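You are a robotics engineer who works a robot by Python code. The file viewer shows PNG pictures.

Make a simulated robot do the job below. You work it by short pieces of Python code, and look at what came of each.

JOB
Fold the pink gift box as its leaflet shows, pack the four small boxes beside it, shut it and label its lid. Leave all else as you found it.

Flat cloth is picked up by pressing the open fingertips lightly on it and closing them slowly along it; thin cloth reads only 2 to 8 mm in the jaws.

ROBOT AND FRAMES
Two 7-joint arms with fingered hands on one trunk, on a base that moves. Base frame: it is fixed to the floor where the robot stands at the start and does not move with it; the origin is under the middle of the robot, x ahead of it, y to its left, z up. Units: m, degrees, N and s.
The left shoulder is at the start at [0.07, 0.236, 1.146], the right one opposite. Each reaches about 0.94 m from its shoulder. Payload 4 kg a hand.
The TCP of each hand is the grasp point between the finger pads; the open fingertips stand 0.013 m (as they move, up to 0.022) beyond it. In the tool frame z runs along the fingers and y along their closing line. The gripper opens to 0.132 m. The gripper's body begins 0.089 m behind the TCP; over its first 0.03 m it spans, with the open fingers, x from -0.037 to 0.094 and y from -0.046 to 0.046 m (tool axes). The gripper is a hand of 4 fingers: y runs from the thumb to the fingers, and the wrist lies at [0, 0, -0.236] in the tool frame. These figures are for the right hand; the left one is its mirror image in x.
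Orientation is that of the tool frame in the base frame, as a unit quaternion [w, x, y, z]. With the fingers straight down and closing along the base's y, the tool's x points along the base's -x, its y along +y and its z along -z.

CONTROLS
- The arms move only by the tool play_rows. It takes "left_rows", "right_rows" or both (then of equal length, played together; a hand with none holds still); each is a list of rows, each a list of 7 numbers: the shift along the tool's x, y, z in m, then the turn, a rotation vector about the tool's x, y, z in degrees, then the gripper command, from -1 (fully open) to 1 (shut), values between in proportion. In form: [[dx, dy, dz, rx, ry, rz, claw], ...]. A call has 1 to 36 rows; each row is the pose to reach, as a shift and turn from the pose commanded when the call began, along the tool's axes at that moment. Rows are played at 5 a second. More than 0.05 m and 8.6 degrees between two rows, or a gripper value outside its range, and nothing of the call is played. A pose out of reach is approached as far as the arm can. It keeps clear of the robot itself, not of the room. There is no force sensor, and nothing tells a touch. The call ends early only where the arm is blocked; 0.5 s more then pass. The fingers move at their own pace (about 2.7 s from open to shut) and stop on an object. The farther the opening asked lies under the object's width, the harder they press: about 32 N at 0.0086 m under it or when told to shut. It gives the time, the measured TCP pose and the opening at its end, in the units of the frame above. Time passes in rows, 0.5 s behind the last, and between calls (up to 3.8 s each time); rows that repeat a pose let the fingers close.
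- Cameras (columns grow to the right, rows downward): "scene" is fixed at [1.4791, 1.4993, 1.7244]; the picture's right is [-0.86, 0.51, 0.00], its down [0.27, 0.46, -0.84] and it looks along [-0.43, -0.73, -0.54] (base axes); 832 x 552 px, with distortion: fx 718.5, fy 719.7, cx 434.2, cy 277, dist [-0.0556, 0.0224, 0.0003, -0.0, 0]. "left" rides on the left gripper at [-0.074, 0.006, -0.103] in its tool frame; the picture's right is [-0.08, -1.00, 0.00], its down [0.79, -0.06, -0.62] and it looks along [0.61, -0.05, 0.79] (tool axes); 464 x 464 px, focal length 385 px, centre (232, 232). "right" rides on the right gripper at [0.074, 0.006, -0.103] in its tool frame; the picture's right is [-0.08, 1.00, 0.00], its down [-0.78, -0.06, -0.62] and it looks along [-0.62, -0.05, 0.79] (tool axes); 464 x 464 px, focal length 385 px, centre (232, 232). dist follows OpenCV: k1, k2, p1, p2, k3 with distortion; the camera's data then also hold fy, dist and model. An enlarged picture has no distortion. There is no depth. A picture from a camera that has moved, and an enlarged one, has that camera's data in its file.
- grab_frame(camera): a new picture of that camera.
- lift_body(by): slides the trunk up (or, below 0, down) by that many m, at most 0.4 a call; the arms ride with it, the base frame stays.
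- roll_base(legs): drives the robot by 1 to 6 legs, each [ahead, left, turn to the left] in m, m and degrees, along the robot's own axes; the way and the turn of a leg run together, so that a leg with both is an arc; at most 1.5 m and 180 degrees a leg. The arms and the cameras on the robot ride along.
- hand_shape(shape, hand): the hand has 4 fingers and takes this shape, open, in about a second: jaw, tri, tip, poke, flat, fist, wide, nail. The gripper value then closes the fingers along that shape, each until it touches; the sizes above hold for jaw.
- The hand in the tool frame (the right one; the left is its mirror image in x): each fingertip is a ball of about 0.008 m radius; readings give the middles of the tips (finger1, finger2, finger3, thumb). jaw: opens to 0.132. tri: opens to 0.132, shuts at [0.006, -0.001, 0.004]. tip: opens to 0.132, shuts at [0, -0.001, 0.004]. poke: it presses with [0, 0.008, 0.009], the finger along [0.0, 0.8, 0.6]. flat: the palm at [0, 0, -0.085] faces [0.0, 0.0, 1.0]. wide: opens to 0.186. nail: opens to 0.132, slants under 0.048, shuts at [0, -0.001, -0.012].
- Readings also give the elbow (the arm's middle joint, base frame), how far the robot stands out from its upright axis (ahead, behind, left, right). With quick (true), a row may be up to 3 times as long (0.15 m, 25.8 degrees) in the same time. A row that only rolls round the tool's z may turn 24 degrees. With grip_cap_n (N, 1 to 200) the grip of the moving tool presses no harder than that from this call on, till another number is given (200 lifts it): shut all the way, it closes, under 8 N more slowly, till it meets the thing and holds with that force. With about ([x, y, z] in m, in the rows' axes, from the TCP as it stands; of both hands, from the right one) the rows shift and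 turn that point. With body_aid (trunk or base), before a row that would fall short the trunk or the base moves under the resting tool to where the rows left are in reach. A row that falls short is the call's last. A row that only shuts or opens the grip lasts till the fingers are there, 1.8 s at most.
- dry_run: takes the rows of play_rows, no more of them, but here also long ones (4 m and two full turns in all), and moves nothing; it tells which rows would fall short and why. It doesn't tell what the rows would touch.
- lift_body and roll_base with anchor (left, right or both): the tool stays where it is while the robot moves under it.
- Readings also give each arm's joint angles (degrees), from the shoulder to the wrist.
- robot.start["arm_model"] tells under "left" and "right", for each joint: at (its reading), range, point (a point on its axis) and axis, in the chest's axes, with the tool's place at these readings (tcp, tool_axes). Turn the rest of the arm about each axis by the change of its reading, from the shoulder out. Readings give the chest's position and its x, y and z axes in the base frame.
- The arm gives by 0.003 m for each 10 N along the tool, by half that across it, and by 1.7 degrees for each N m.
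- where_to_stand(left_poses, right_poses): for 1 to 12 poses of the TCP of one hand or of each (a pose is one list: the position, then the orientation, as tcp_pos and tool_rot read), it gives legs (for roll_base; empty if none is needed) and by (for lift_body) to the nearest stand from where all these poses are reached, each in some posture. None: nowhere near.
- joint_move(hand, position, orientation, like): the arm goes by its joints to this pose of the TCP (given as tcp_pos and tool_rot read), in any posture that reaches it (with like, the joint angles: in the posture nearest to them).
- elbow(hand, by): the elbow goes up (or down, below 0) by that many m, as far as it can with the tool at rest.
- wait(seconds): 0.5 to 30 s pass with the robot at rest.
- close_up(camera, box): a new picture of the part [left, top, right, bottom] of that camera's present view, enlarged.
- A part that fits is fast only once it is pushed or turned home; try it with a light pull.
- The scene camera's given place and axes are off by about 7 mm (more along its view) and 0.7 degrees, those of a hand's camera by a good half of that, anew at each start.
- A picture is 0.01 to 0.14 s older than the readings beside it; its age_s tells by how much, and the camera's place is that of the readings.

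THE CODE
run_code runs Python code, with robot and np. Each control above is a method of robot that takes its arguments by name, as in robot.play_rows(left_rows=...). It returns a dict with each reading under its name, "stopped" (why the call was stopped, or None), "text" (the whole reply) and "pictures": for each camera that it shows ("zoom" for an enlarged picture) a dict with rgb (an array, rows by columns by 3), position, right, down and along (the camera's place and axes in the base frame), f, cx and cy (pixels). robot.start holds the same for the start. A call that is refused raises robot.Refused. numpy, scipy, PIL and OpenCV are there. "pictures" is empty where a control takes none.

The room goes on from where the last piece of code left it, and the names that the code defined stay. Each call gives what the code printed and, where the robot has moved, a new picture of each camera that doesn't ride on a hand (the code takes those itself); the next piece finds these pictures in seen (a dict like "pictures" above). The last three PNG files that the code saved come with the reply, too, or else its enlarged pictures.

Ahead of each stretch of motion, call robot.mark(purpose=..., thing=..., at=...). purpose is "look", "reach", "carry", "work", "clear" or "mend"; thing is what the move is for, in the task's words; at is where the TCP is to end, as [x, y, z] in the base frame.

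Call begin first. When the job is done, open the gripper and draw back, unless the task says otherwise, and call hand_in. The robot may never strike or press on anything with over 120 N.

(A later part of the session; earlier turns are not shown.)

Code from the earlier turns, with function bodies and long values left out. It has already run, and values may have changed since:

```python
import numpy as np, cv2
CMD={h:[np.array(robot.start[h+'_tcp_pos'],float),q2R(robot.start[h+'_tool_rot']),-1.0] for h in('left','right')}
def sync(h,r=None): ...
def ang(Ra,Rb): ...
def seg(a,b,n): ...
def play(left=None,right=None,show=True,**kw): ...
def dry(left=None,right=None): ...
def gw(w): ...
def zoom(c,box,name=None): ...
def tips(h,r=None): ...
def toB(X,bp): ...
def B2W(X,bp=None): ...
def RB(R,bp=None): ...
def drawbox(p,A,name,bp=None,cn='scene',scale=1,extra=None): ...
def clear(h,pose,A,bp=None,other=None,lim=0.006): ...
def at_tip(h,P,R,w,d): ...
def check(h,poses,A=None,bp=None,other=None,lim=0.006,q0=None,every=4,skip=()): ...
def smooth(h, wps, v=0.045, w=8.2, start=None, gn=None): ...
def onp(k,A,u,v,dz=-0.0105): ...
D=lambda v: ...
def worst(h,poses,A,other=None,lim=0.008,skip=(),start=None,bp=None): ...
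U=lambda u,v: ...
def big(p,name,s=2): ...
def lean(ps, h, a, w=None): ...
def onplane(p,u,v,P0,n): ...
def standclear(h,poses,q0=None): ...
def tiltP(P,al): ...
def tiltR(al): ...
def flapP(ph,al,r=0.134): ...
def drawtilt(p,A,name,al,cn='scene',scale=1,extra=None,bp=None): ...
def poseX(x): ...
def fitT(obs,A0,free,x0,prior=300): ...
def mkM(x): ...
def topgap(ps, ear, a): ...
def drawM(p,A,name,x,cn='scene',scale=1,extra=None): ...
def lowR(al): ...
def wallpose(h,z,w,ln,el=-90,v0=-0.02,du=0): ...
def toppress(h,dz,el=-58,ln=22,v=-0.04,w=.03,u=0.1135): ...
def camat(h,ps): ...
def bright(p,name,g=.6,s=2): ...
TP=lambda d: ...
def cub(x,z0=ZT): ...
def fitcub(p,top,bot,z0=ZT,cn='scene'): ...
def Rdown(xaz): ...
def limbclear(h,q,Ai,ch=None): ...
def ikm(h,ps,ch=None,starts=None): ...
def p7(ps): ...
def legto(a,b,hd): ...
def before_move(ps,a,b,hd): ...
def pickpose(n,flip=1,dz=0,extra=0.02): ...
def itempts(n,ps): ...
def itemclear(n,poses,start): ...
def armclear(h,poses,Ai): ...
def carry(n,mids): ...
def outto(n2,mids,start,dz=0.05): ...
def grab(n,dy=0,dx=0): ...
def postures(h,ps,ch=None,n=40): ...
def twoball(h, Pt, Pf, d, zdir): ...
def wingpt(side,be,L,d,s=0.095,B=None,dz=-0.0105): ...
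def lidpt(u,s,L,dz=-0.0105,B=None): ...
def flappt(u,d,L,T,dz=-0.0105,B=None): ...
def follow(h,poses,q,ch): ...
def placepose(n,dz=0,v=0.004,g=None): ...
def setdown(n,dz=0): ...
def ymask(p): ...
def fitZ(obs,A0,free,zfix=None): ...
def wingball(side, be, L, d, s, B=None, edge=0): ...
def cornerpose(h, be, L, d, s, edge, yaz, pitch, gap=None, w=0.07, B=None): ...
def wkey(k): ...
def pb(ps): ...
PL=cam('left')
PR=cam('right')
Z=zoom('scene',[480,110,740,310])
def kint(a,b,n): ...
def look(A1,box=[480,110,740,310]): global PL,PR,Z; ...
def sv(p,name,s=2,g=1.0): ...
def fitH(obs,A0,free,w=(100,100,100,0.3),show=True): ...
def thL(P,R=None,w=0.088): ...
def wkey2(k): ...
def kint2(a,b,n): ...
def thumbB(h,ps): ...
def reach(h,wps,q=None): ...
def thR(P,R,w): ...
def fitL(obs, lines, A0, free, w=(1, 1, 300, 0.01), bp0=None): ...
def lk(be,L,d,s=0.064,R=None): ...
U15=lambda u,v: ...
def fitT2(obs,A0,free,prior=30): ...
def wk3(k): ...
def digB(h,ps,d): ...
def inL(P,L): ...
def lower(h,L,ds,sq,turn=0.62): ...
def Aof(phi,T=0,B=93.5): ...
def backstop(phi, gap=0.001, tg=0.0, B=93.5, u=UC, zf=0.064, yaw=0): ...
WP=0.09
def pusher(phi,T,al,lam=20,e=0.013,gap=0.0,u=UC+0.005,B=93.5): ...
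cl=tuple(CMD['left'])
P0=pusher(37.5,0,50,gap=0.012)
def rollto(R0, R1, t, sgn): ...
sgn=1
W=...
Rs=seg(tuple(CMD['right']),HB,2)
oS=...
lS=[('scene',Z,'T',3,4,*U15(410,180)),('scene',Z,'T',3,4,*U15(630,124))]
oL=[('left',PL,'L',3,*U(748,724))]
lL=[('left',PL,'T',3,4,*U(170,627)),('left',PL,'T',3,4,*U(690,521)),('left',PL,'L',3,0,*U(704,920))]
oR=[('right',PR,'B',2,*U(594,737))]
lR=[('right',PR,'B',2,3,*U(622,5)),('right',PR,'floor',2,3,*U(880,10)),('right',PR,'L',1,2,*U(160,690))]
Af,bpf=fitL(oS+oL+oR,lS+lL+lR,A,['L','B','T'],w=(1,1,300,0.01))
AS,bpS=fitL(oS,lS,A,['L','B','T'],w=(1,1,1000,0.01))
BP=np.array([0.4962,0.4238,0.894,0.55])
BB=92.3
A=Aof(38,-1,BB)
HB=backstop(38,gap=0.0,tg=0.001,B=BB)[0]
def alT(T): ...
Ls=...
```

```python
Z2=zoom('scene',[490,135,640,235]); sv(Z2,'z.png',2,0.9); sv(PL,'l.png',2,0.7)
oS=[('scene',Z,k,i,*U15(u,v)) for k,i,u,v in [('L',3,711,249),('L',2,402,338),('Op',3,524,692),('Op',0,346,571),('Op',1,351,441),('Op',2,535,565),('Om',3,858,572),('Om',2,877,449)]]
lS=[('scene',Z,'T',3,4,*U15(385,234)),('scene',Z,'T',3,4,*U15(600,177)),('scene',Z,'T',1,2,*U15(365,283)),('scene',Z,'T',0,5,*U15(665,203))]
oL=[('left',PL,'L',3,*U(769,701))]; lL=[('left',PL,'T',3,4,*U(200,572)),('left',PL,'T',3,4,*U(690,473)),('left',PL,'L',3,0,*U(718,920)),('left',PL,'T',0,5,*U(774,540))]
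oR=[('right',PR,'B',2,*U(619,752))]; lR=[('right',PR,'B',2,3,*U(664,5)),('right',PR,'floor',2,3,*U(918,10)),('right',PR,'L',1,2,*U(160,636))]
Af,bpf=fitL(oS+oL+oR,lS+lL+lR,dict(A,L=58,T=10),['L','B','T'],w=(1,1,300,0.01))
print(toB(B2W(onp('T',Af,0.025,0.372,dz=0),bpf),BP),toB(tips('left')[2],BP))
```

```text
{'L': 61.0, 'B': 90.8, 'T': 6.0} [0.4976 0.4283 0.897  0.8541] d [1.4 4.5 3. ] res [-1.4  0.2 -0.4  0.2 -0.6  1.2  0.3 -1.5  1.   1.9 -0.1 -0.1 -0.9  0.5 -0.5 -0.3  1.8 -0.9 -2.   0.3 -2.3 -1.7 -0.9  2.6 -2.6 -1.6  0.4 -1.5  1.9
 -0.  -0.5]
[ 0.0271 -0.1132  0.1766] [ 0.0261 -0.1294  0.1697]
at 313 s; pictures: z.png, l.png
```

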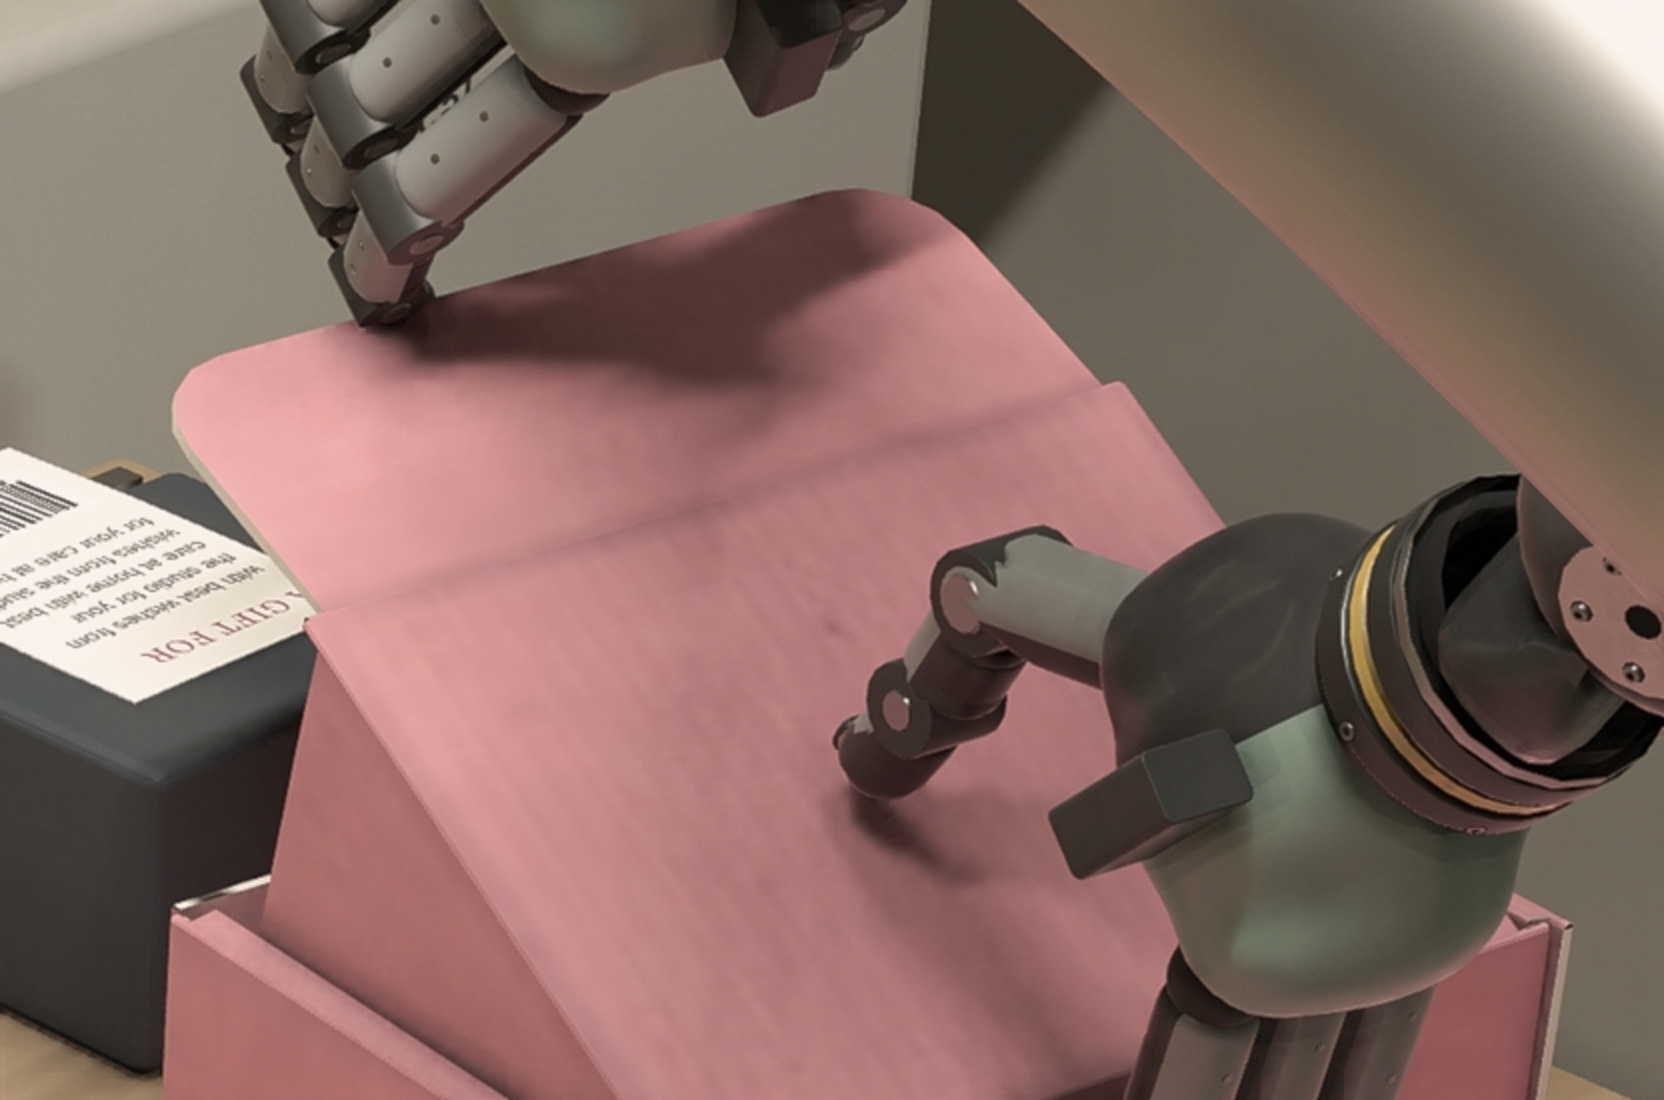

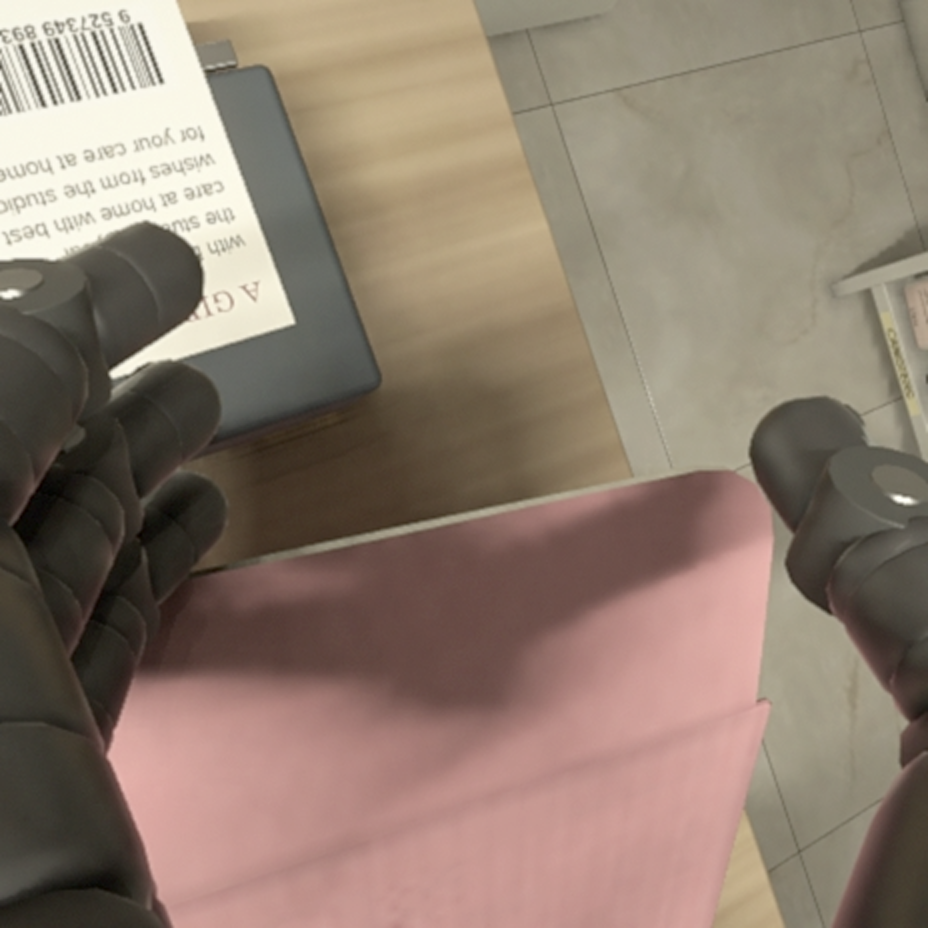

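```python
Ls=[pusher(38,T,alT(T),gap=g,B=BB) for T,g in((44,-0.003),(51,-0.002),(58,-0.001))]
r=play(Ls); look(Aof(38,58,BB),[440,110,700,310])
```

```text
t=313.9 stopped=None
 left p=[0.4754 0.2939 1.0671] err=[ 1.1 -0.6  3.2] 0.9deg w=0.0903 j=[115.7, 9.1, -125.9, 65.8, -35.3, 20.0, -116.1] el=[0.7295, 0.691, 1.3662]
 right p=[0.5165 0.4859 0.9921] err=[ 0.9  4.  -1.8] 0.7deg w=0.0727 j=[117.8, -5.0, -118.6, 106.0, -70.3, -24.4, 23.0] el=[0.2882, 0.6825, 1.3773]
L [array([ 0.0257, -0.1614,  0.164 ]), array([ 0.0255, -0.1422,  0.1526]), array([ 0.0262, -0.1215,  0.1416]), array([-0.074 , -0.1218,  0.185 ])]
R [array([-0.0024,  0.0897,  0.0628]), array([0.0211, 0.0895, 0.0624]), array([0.0444, 0.0902, 0.0619]), array([0.0212, 0.0272, 0.1277])]
at 314 s; pictures: scene, l.png, r.png, z.png
```

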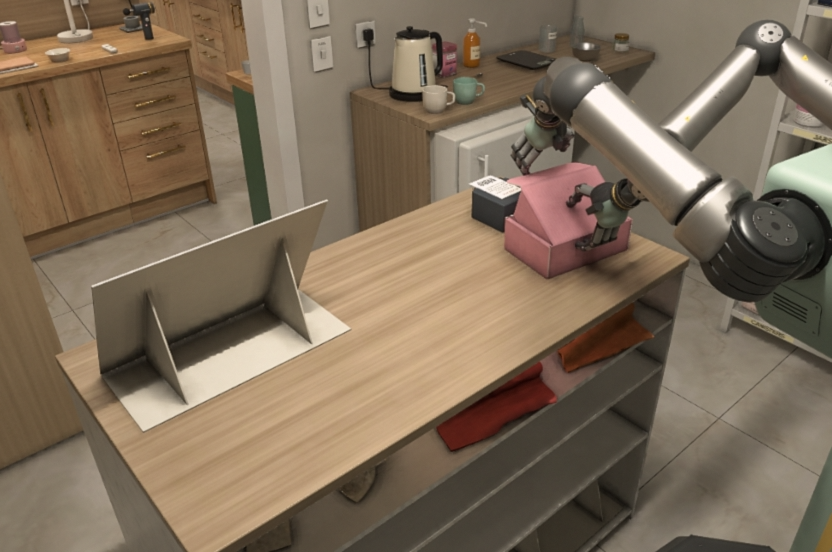

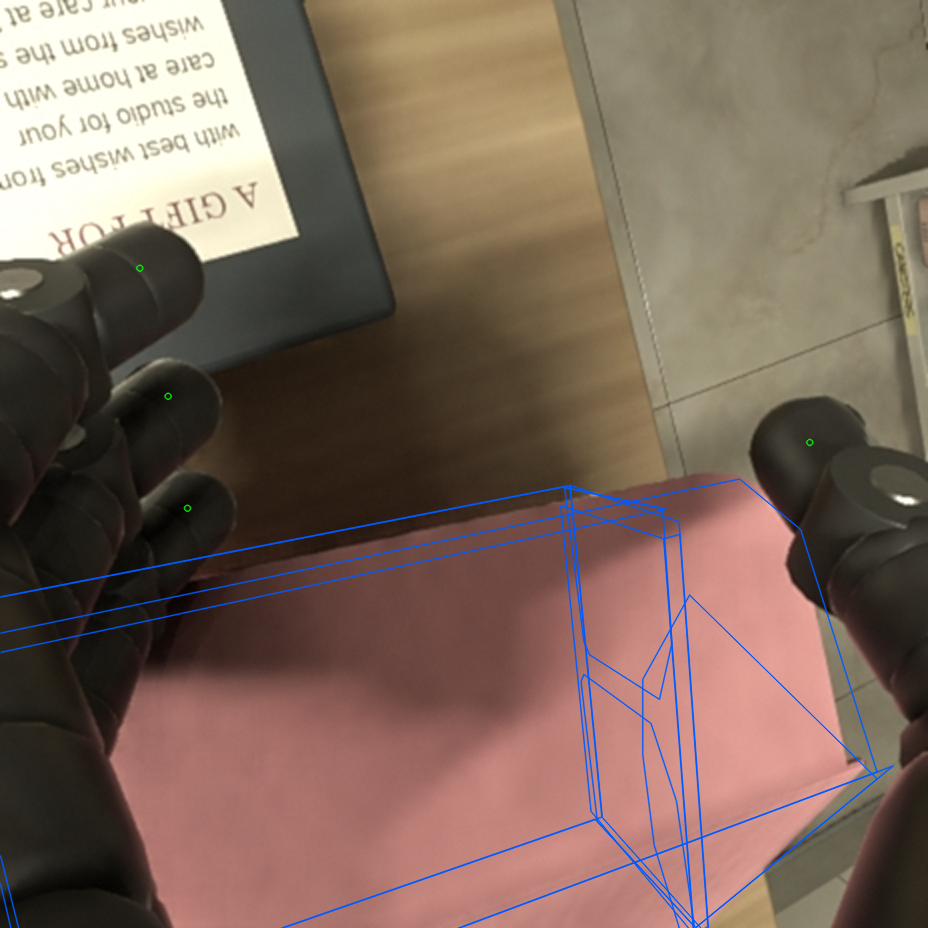

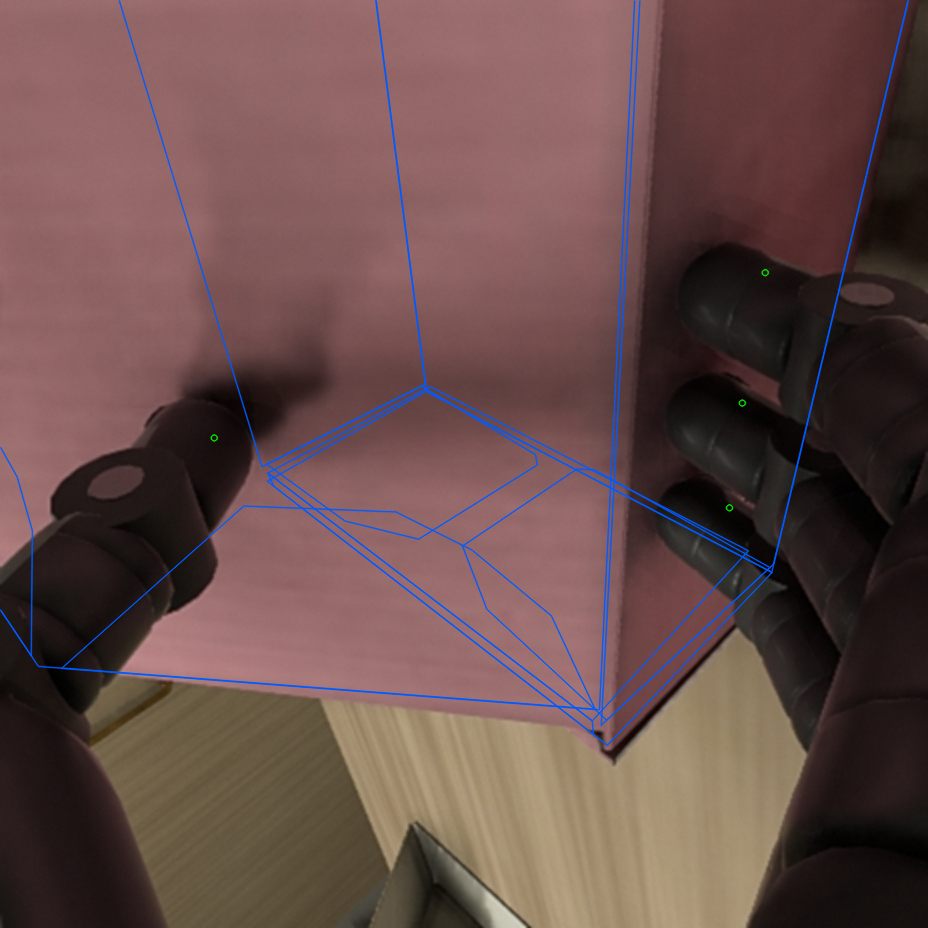

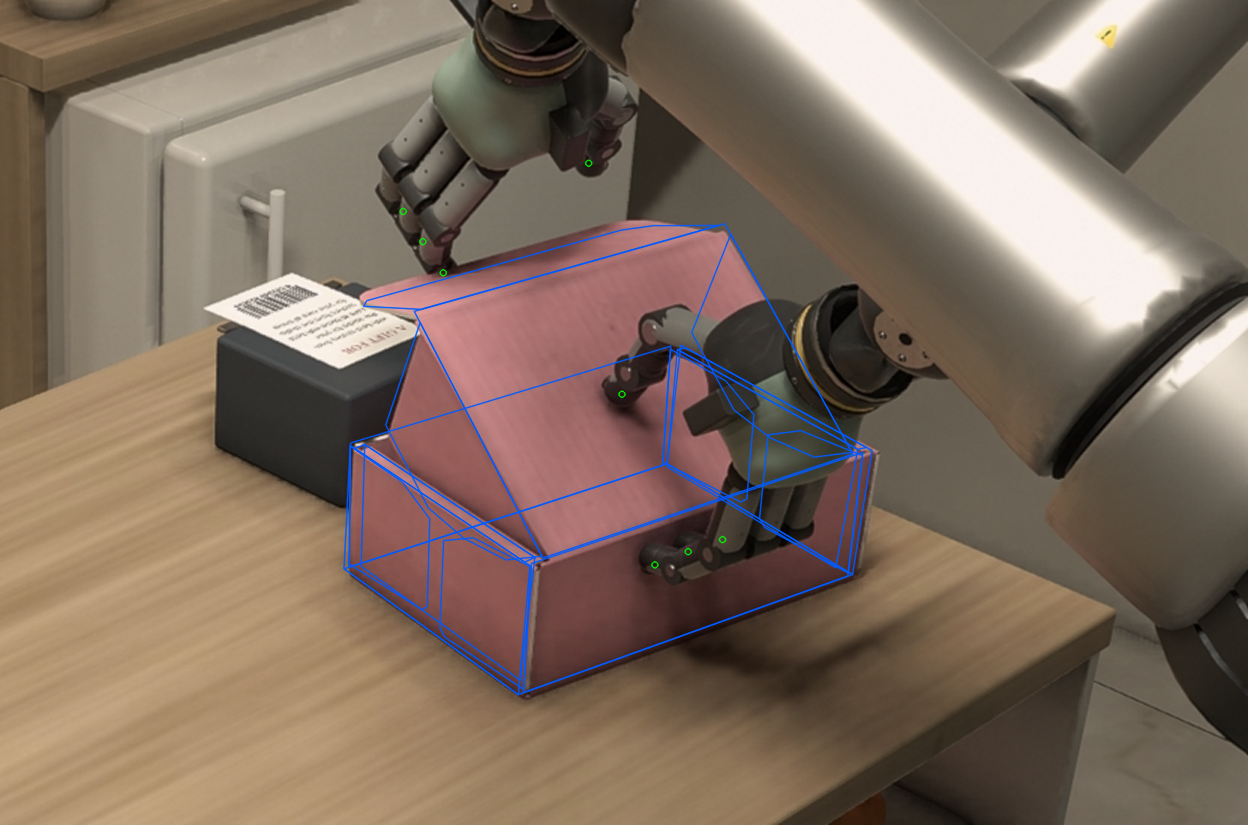

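```python
BP=np.array([0.4972,0.4272,0.8945,0.8]); BB=91.5
Ls=[pusher(38,T,alT(T),gap=0,e=e,B=BB) for T,e in((68,0.013),(79,0.013),(90,0.012),(100,0.011),(110,0.010))]
for p,T in zip(Ls,(68,79,90,100,110)): print(np.round(digB('left',p,'f3'),4),clear('left',p,Aof(38,T,BB),other=tuple(CMD['right']),lim=0.012))
dry(Ls); r=play(Ls); look(Aof(38,108,BB),[440,110,700,310]); sv(PL,'l2.png',2,0.5)
```

```text
[ 0.025  -0.1148  0.1275] ['f3/T 0', 'f3tip/T 2']
[ 0.025  -0.1065  0.1156] ['f3/T 1', 'f3tip/T 2']
[ 0.025  -0.0958  0.1062] ['f3/T 1', 'f3tip/T 2']
[ 0.025  -0.0848  0.0997] ['f3/T 1', 'f3tip/T 2']
[ 0.025  -0.0729  0.095 ] ['f3/T 1', 'f3tip/T 2']
every row is in reach
left fingertips at the last pose, as now bent (base frame): [[0.524, 0.31, 0.992], [0.524, 0.333, 0.991], [0.524, 0.356, 0.99], [0.424, 0.334, 1.029]]
t=315.5 stopped=None
 left p=[0.4761 0.3329 1.0128] err=[ 0.7  0.7 -0.7] 0.5deg w=0.0898 j=[107.1, -5.3, -137.3, 36.0, -42.6, 59.3, -116.0] el=[0.6466, 0.6727, 1.3104]
 right p=[0.5178 0.483  0.9942] err=[2.2 1.1 0.3] 0.4deg w=0.0703 j=[117.9, -5.4, -118.8, 106.1, -70.6, -25.4, 23.7] el=[0.2908, 0.6847, 1.3782]
L [array([ 0.0254, -0.1178,  0.0956]), array([ 0.0251, -0.0955,  0.0942]), array([ 0.0256, -0.072 ,  0.0939]), array([-0.0759, -0.0931,  0.1338])]
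R [array([-0.0014,  0.0802,  0.0655]), array([0.0222, 0.0805, 0.0654]), array([0.0446, 0.0797, 0.0663]), array([0.0206, 0.0222, 0.1314])]
at 315 s; pictures: scene, r.png, z.png, l2.png
```

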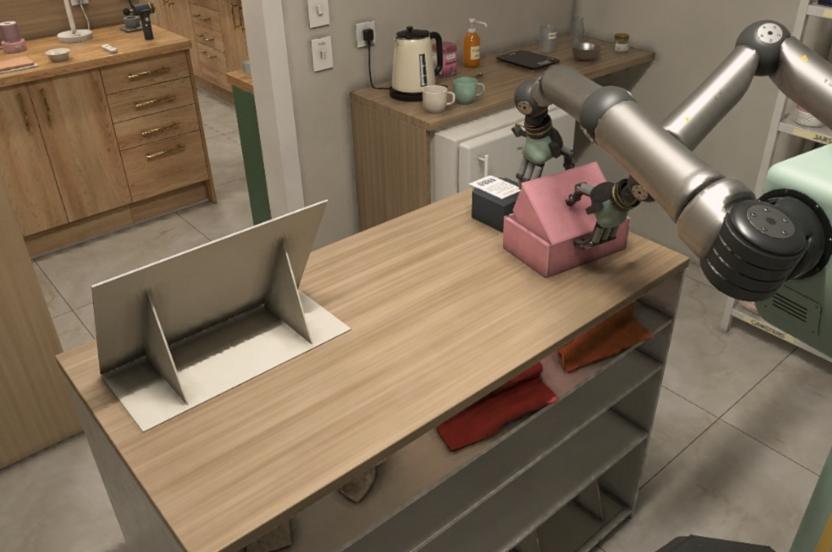

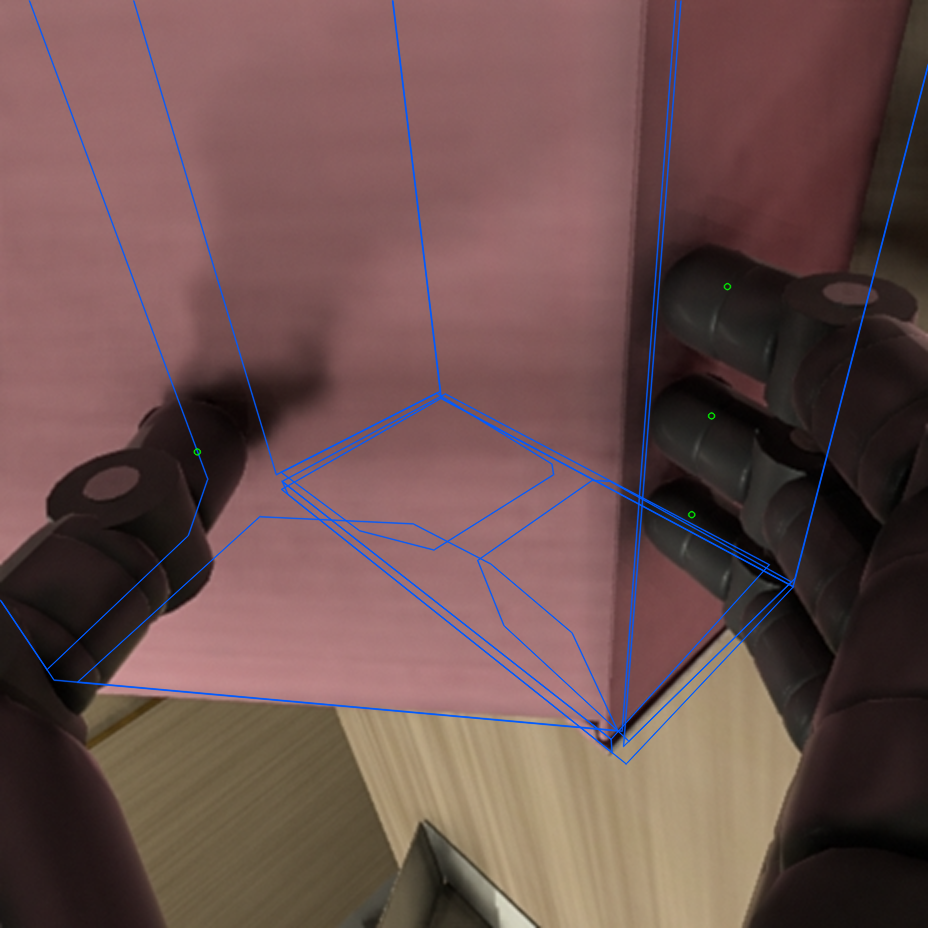

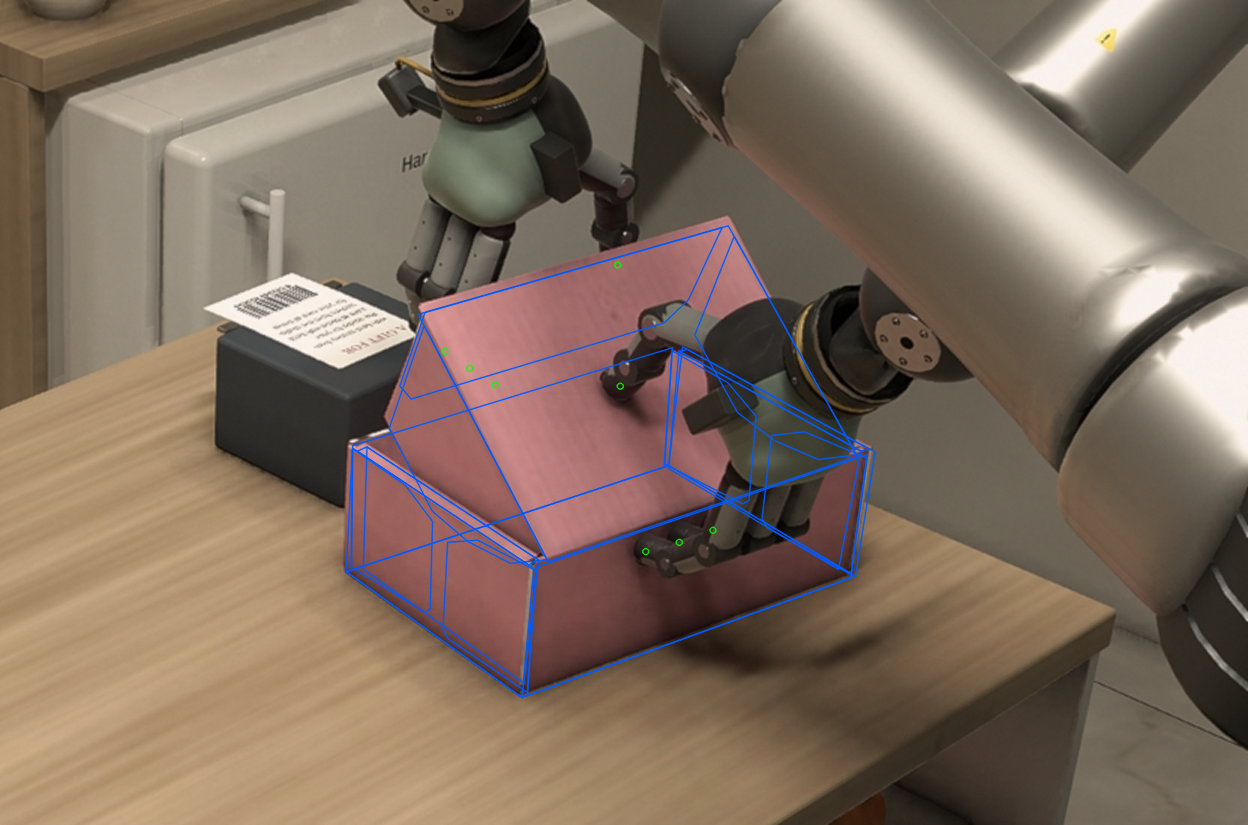

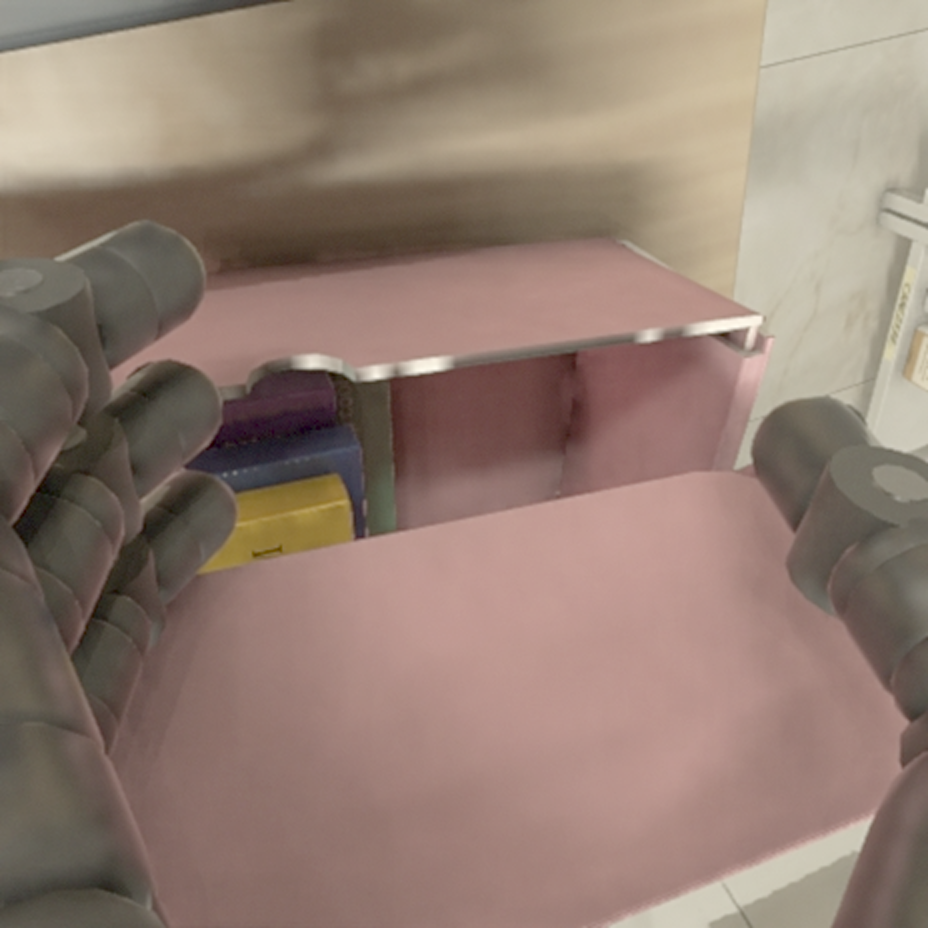

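```python
oS=[('scene',Z,k,i,*U15(u,v)) for k,i,u,v in [('L',3,727,217),('L',2,419,303),('Op',3,522,692),('Op',0,345,571),('Op',1,349,441),('Op',2,532,563),('Om',3,852,572),('Om',2,869,447)]]
oL=[('left',PL,'F',3,*U(760,321)),('left',PL,'floor',0,*U(622,243))]; lL=[('left',PL,'T',3,4,*U(200,574)),('left',PL,'T',3,4,*U(680,475)),('left',PL,'F',2,3,*U(360,373)),('left',PL,'floor',0,1,*U(215,272)),('left',PL,'L',2,3,*U(600,926)),('left',PL,'L',2,3,*U(868,817))]
oR=[('right',PR,'B',2,*U(609,740))]; lR=[('right',PR,'B',2,3,*U(643,5)),('right',PR,'floor',2,3,*U(905,10)),('right',PR,'L',1,2,*U(110,694))]
Af,bpf=fitL(oS+oL+oR,lS[:0]+lL+lR,Aof(40,108,92),['L','B','T','F'],w=(1,1,300,0.01))
AL,bpL=fitL(oL,lL,Af,['L','T','F'],w=(200,200,200,1),bp0=bpf)
for A_,bp_ in((Af,bpf),(AL,bpL)):
    print('phi',180-A_['B']-A_['L'],'tip',np.round(onp('T',A_,0.025,0.372,dz=0),4),'wall top',np.round(onp('F',A_,0.025,-0.154,dz=0),4),'ball',np.round(toB(tips('left')[2],bp_),4),'cmd',np.round(toB(B2W(digB('left',CMD['left'],'f3')),bp_),4))
drawbox(PL,Af,'l.png',bp=bpf,cn='left',scale=2)
```

```text
{'L': 48.4, 'B': 92.1, 'T': 105.4, 'F': 86.8} [0.4973 0.4241 0.8961 1.2045] d [ 0.1 -3.1  1.6] res [-0.7 -0.4 -1.   1.3 -1.1  0.2 -1.4 -2.1 -0.1  1.5 -0.2  0.  -0.6 -1.1  0.9 -0.5  2.8 -0.1  0.5 -3.5  0.   0.3  0.2 -0.2 -0.8 -1.2 -0.2 -0.6 -0.1
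 -4.2  0.1]
{'L': 47.5, 'T': 101.6, 'F': 85.6} [0.4965 0.427  0.8924 0.6896] d [-0.7 -0.2 -2.1] res [ 0.8  0.3 -0.8 -0.7  0.5 -0.6  0.1  0.5  0.3 -0.3]
phi 39.50000000000001 tip [ 0.025  -0.0681  0.1102] wall top [ 0.025  -0.0818  0.0764] ball [ 0.0251 -0.0691  0.0923] cmd [ 0.0245 -0.07    0.0935]
phi 40.400000000000006 tip [ 0.025  -0.0716  0.1144] wall top [ 0.025  -0.0834  0.0763] ball [ 0.0264 -0.0718  0.096 ] cmd [ 0.0258 -0.0727  0.0971]
at 315 s; pictures: l.png
```

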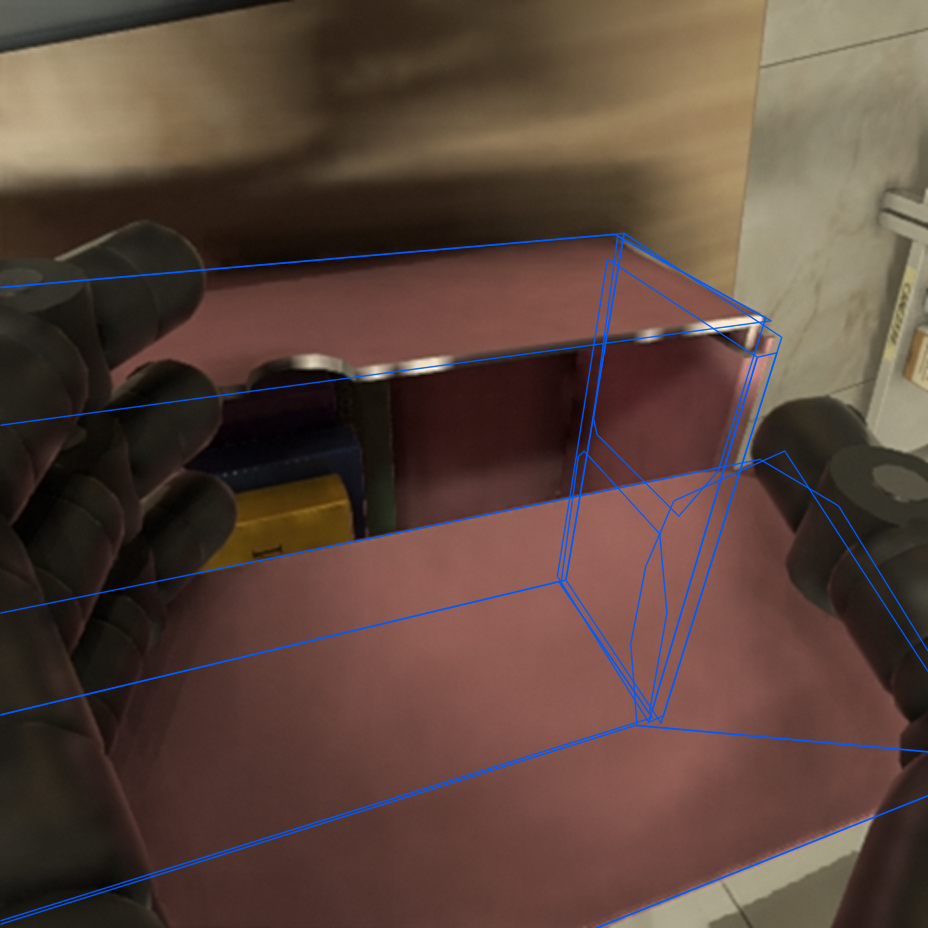

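```python
BP=np.array([0.4973,0.4245,0.895,0.9]); BB=92
def ballL(v,z,al,lam=20,u=0.025,w=WP):
    a=np.radians(al); n=np.array([0,np.cos(a),-np.sin(a)]); dn=np.array([0,-np.sin(a),-np.cos(a)])
    z_=dn*np.cos(np.radians(lam))+np.array([-1,0,0])*np.sin(np.radians(lam)); return at_tip('left',B2W((u,v,z)),RB(np.column_stack([n,np.cross(z_,n),z_])),w,'f3')
print(np.round(digB('left',CMD['left'],'f3'),4),pb(CMD['right']),pb(backstop(38,gap=-0.001,tg=0,B=BB)[0]))
ph=(35,31,27,22)
Rs=[backstop(p,gap=-0.001,tg=-0.001,B=BB)[0] for p in ph]
Ls=[ballL(-0.071,0.094,2),ballL(-0.073,0.094,1),ballL(-0.076,0.094,-1),ballL(-0.081,0.094,-3)]
for p,a,b in zip(ph,Ls,Rs): print(clear('left',a,Aof(p,108,BB),other=b,lim=0.008))
dry(Ls,Rs)
robot.mark(purpose='work',thing="shut the lid with its flap inside",at=[float(x) for x in Rs[-1][0]])
r=play(Ls,Rs); look(Aof(22,105,BB),[440,110,700,310]); sv(PL,'l2.png',2,0.5)
```

```text
[ 0.0248 -0.0703  0.0945] p=[0.0192 0.0571 0.0989] y=[ 0.    0.69 -0.73] z=[-0.   -0.73 -0.69] w=0.072 p=[0.02   0.0571 0.0997] y=[ 0.    0.69 -0.73] z=[-0.   -0.73 -0.69] w=0.072
['f3/T -3', 'f3tip/T -3']
['f3/T 0', 'f3tip/T -2']
['f3/T 3', 'f3tip/T 2']
['f3/T 7', 'f3tip/T 7']
left hand would fall short: row 3, 4 (row 3: joint 3 at its end (1 is at the shoulder); short by 0.004 m and 2.0 degrees; no clear posture reaches the last pose from here; it does with the base 0.1 m ahead and 0.0 to the left; it does with the tool turned by [-14.0, 0.0, 5.0] degrees about the base axes; with body_aid the robot looks for a place from which the rows are in reach)
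left fingertips at the last pose, as now bent (base frame): [[0.524, 0.3, 0.986], [0.524, 0.323, 0.988], [0.524, 0.346, 0.99], [0.423, 0.319, 1.026]]
right fingertips at the last pose, as now bent (base frame): [[0.494, 0.507, 0.96], [0.517, 0.507, 0.96], [0.54, 0.508, 0.96], [0.518, 0.434, 1.009]]
t=317.1 stopped=None
 left p=[0.4757 0.3267 1.0105] err=[-0.2  7.7 -0.1] 3.5deg w=0.0903 j=[103.1, -10.2, -146.2, 24.6, -36.7, 70.7, -111.3] el=[0.621, 0.6731, 1.2828]
 right p=[0.5177 0.4752 0.9913] err=[1.2 1.1 4.1] 0.4deg w=0.0710 j=[123.0, -3.9, -123.1, 99.0, -58.2, -4.9, 13.1] el=[0.2803, 0.6941, 1.4047]
L [array([ 0.0248, -0.1202,  0.092 ]), array([ 0.0245, -0.0979,  0.0916]), array([ 0.025 , -0.0744,  0.0924]), array([-0.0748, -0.0975,  0.13  ])]
R [array([-0.0015,  0.0836,  0.0678]), array([0.0209, 0.0837, 0.0676]), array([0.0444, 0.0847, 0.0688]), array([0.021 , 0.0117, 0.1164])]
at 317 s; pictures: scene, r.png, z.png, l2.png
```

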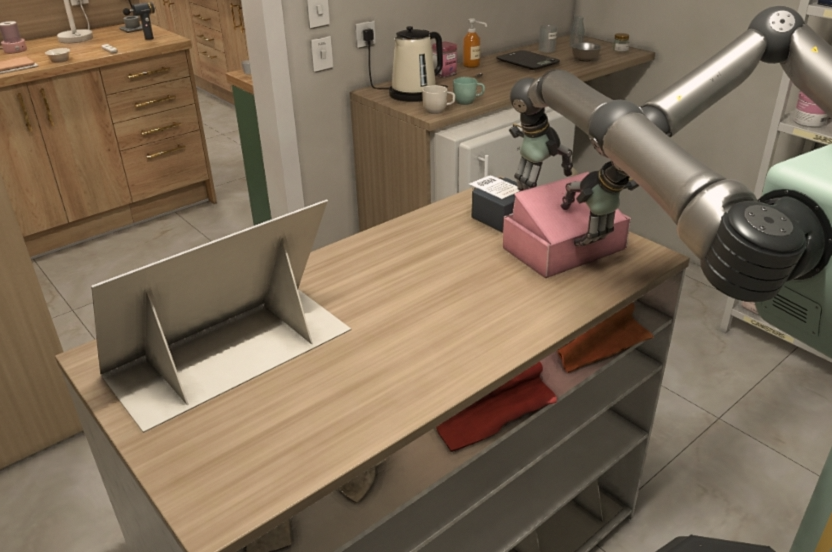

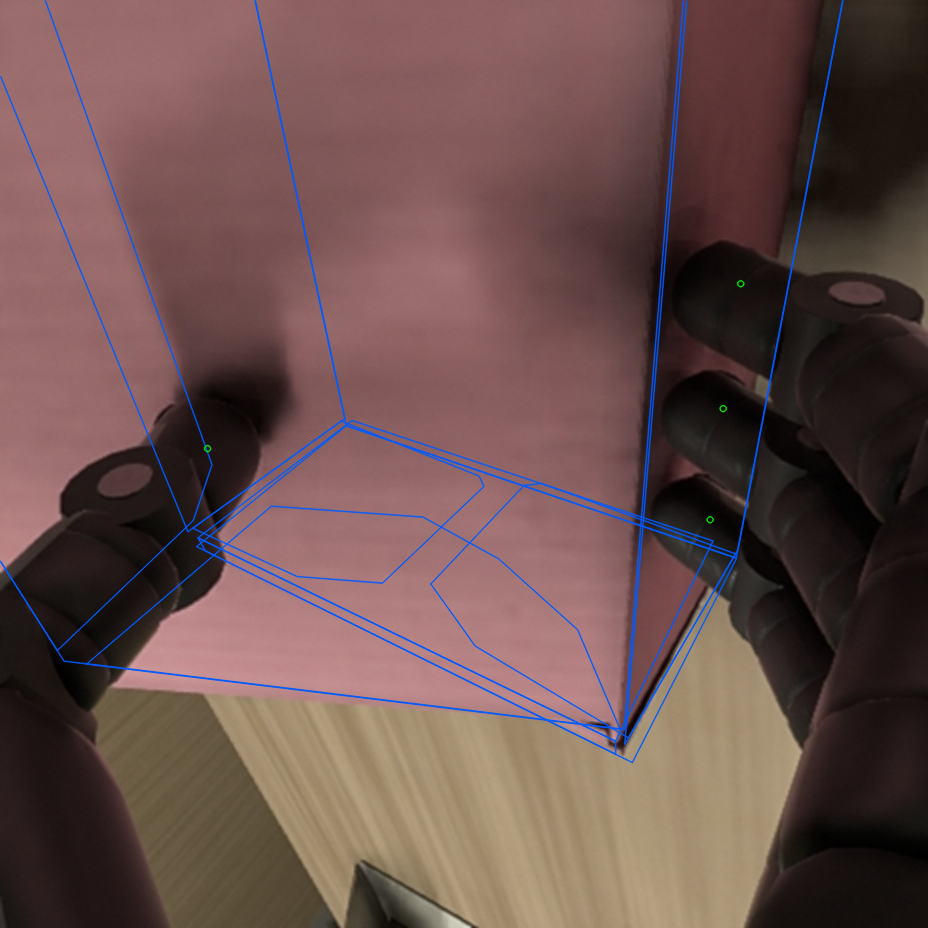

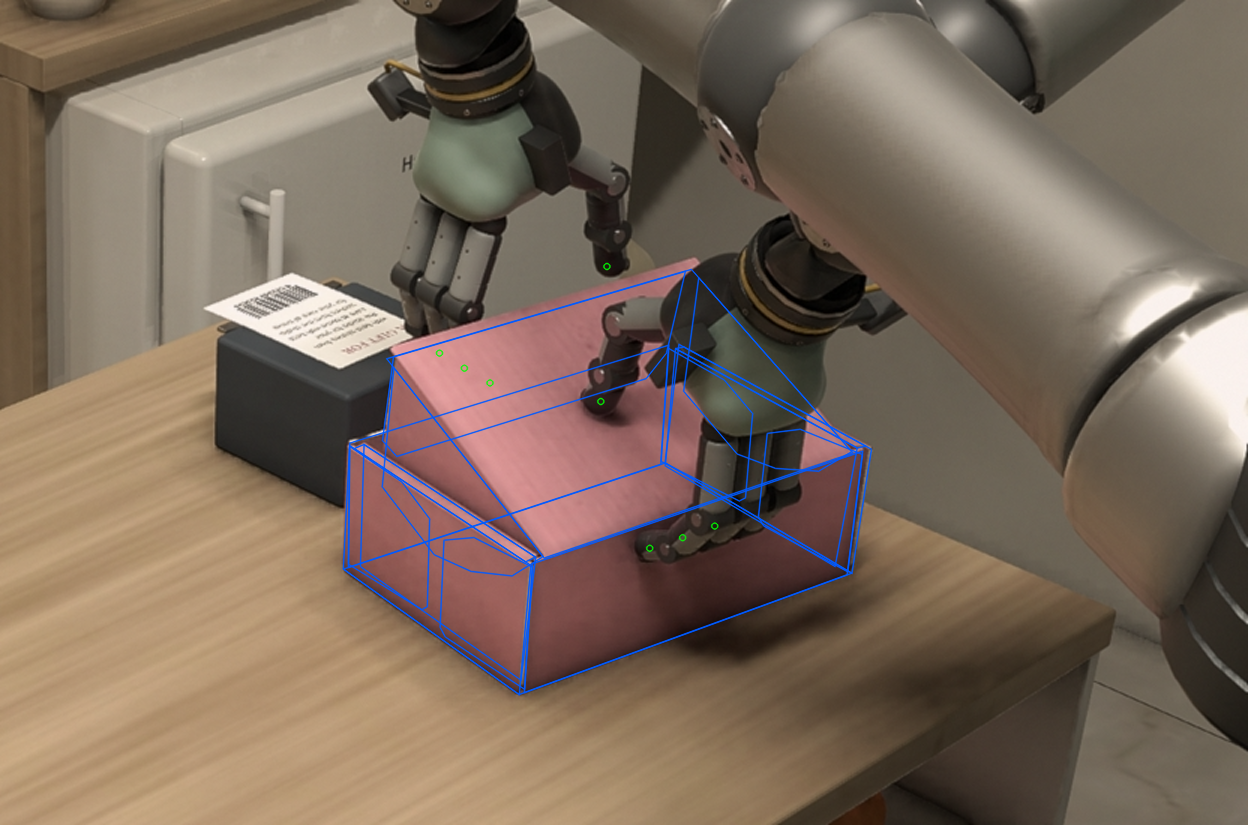

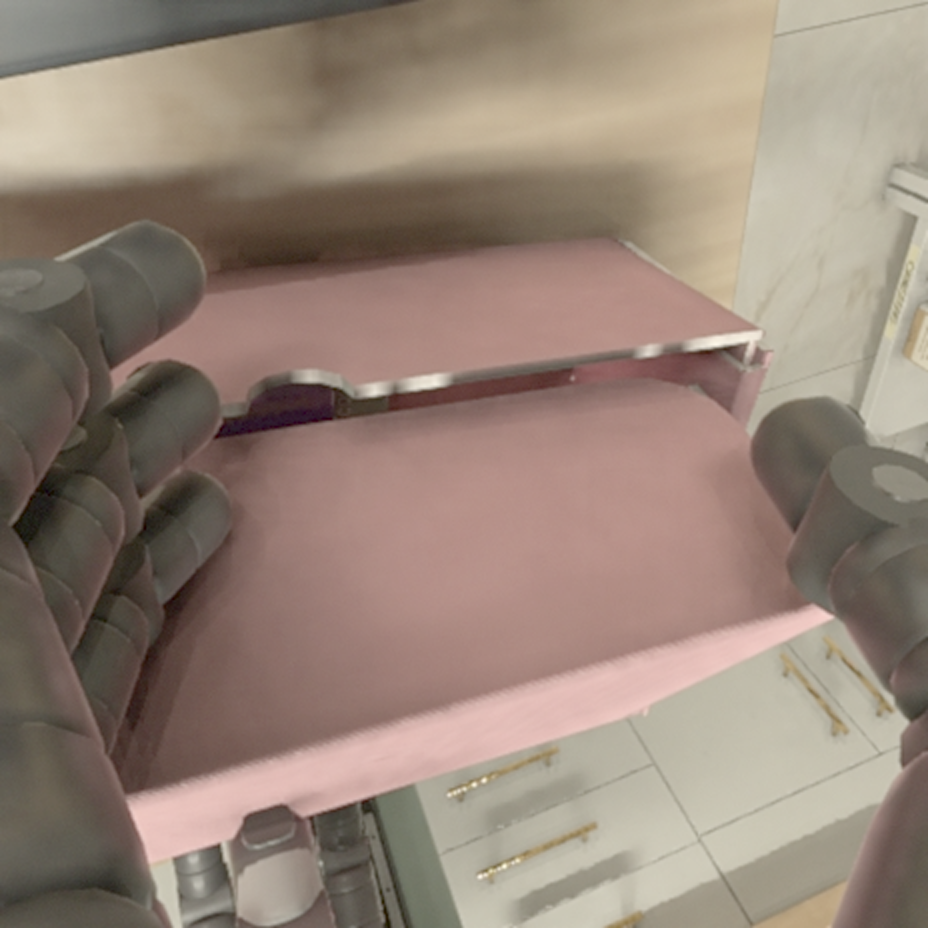

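```python
sync('left'); print(np.round(digB('left',CMD['left'],'f3'),4),pb(CMD['left']))
LsR=[ballL(-0.076,0.094,1.5,23,0.032),ballL(-0.081,0.099,1.5,28,0.052),ballL(-0.087,0.112,3,34,0.085),ballL(-0.090,0.135,8,40,0.122),ballL(-0.085,0.160,14,44,0.155)]
ph=(19,17,14,10,6)
Rs=[backstop(p,gap=0.0,tg=-0.001,B=BB)[0] for p in ph]
for p,a,b in zip(ph,LsR,Rs): print(clear('left',a,Aof(p+2,102,BB),other=b,lim=0.010))
print([round(ang(a[1],b[1]),1) for a,b in zip([CMD['left']]+LsR,LsR)],[round(np.linalg.norm(a[0]-b[0]),3) for a,b in zip([CMD['left']]+LsR,LsR)])
r=dry(LsR,Rs)
```

```text
[ 0.0251 -0.075   0.0925] p=[-0.0231 -0.0974  0.1155] y=[ 0.94 -0.01 -0.34] z=[-0.34 -0.01 -0.94] w=0.090
['f3/L 1', 'f3/T -2', 'f3tip/T -2']
['f3/L 5', 'f3/T 3', 'f3tip/T 4']
['f3/L 10', 'f3/T 10']
[]
[]
[np.float64(3.2), np.float64(5.0), np.float64(6.2), np.float64(7.8), np.float64(7.2)] [np.float64(0.009), np.float64(0.025), np.float64(0.041), np.float64(0.05), np.float64(0.047)]
every row is in reach
left fingertips at the last pose, as now bent (base frame): [[0.654, 0.301, 1.067], [0.654, 0.323, 1.062], [0.654, 0.346, 1.057], [0.578, 0.34, 1.135]]
right fingertips at the last pose, as now bent (base frame): [[0.494, 0.509, 0.958], [0.517, 0.51, 0.958], [0.54, 0.51, 0.959], [0.518, 0.427, 0.988]]
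at 317 s; pictures: scene
```

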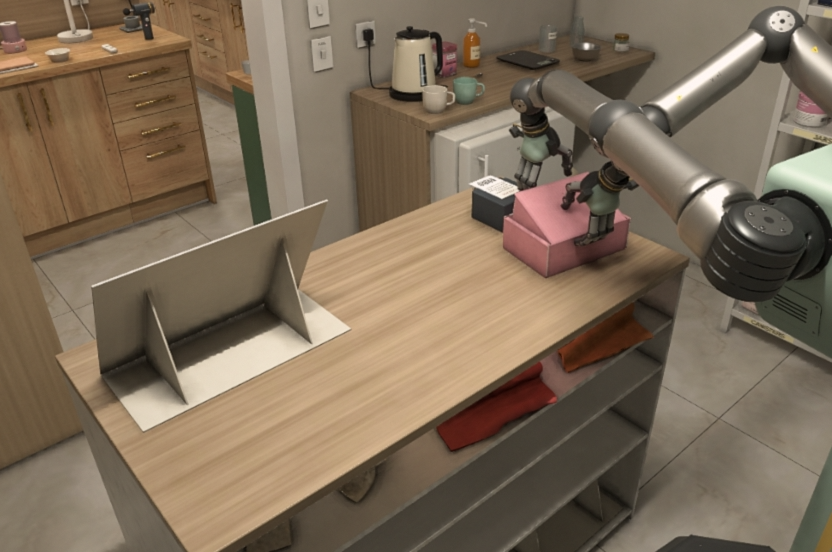

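```python
LsR[3]=ballL(-0.090,0.130,7,39,0.116)
r=play(LsR[:4],Rs[:4]); look(Aof(12,98,BB),[440,110,700,310]); sv(PL,'l2.png',2,0.6)
```

```text
t=319.1 stopped=None
 left p=[0.5769 0.3219 1.0682] err=[-0.   4.5  3.4] 0.5deg w=0.0900 j=[108.2, 17.5, -124.4, 46.1, -38.3, 59.7, -125.3] el=[0.7807, 0.6901, 1.3205]
 right p=[0.5189 0.4711 0.981 ] err=[2.3 0.4 0.5] 0.9deg w=0.0731 j=[120.5, -2.6, -122.6, 91.0, -57.4, 7.1, 5.2] el=[0.2738, 0.6858, 1.3931]
L [array([ 0.1158, -0.1301,  0.1378]), array([ 0.1151, -0.1079,  0.1353]), array([ 0.1152, -0.085 ,  0.132 ]), array([ 0.0325, -0.1009,  0.2043])]
R [array([-0.0003,  0.0839,  0.0636]), array([0.0221, 0.0841, 0.0635]), array([0.0456, 0.0849, 0.0651]), array([0.0226, 0.0012, 0.1009])]
at 319 s; pictures: scene, r.png, z.png, l2.png
```

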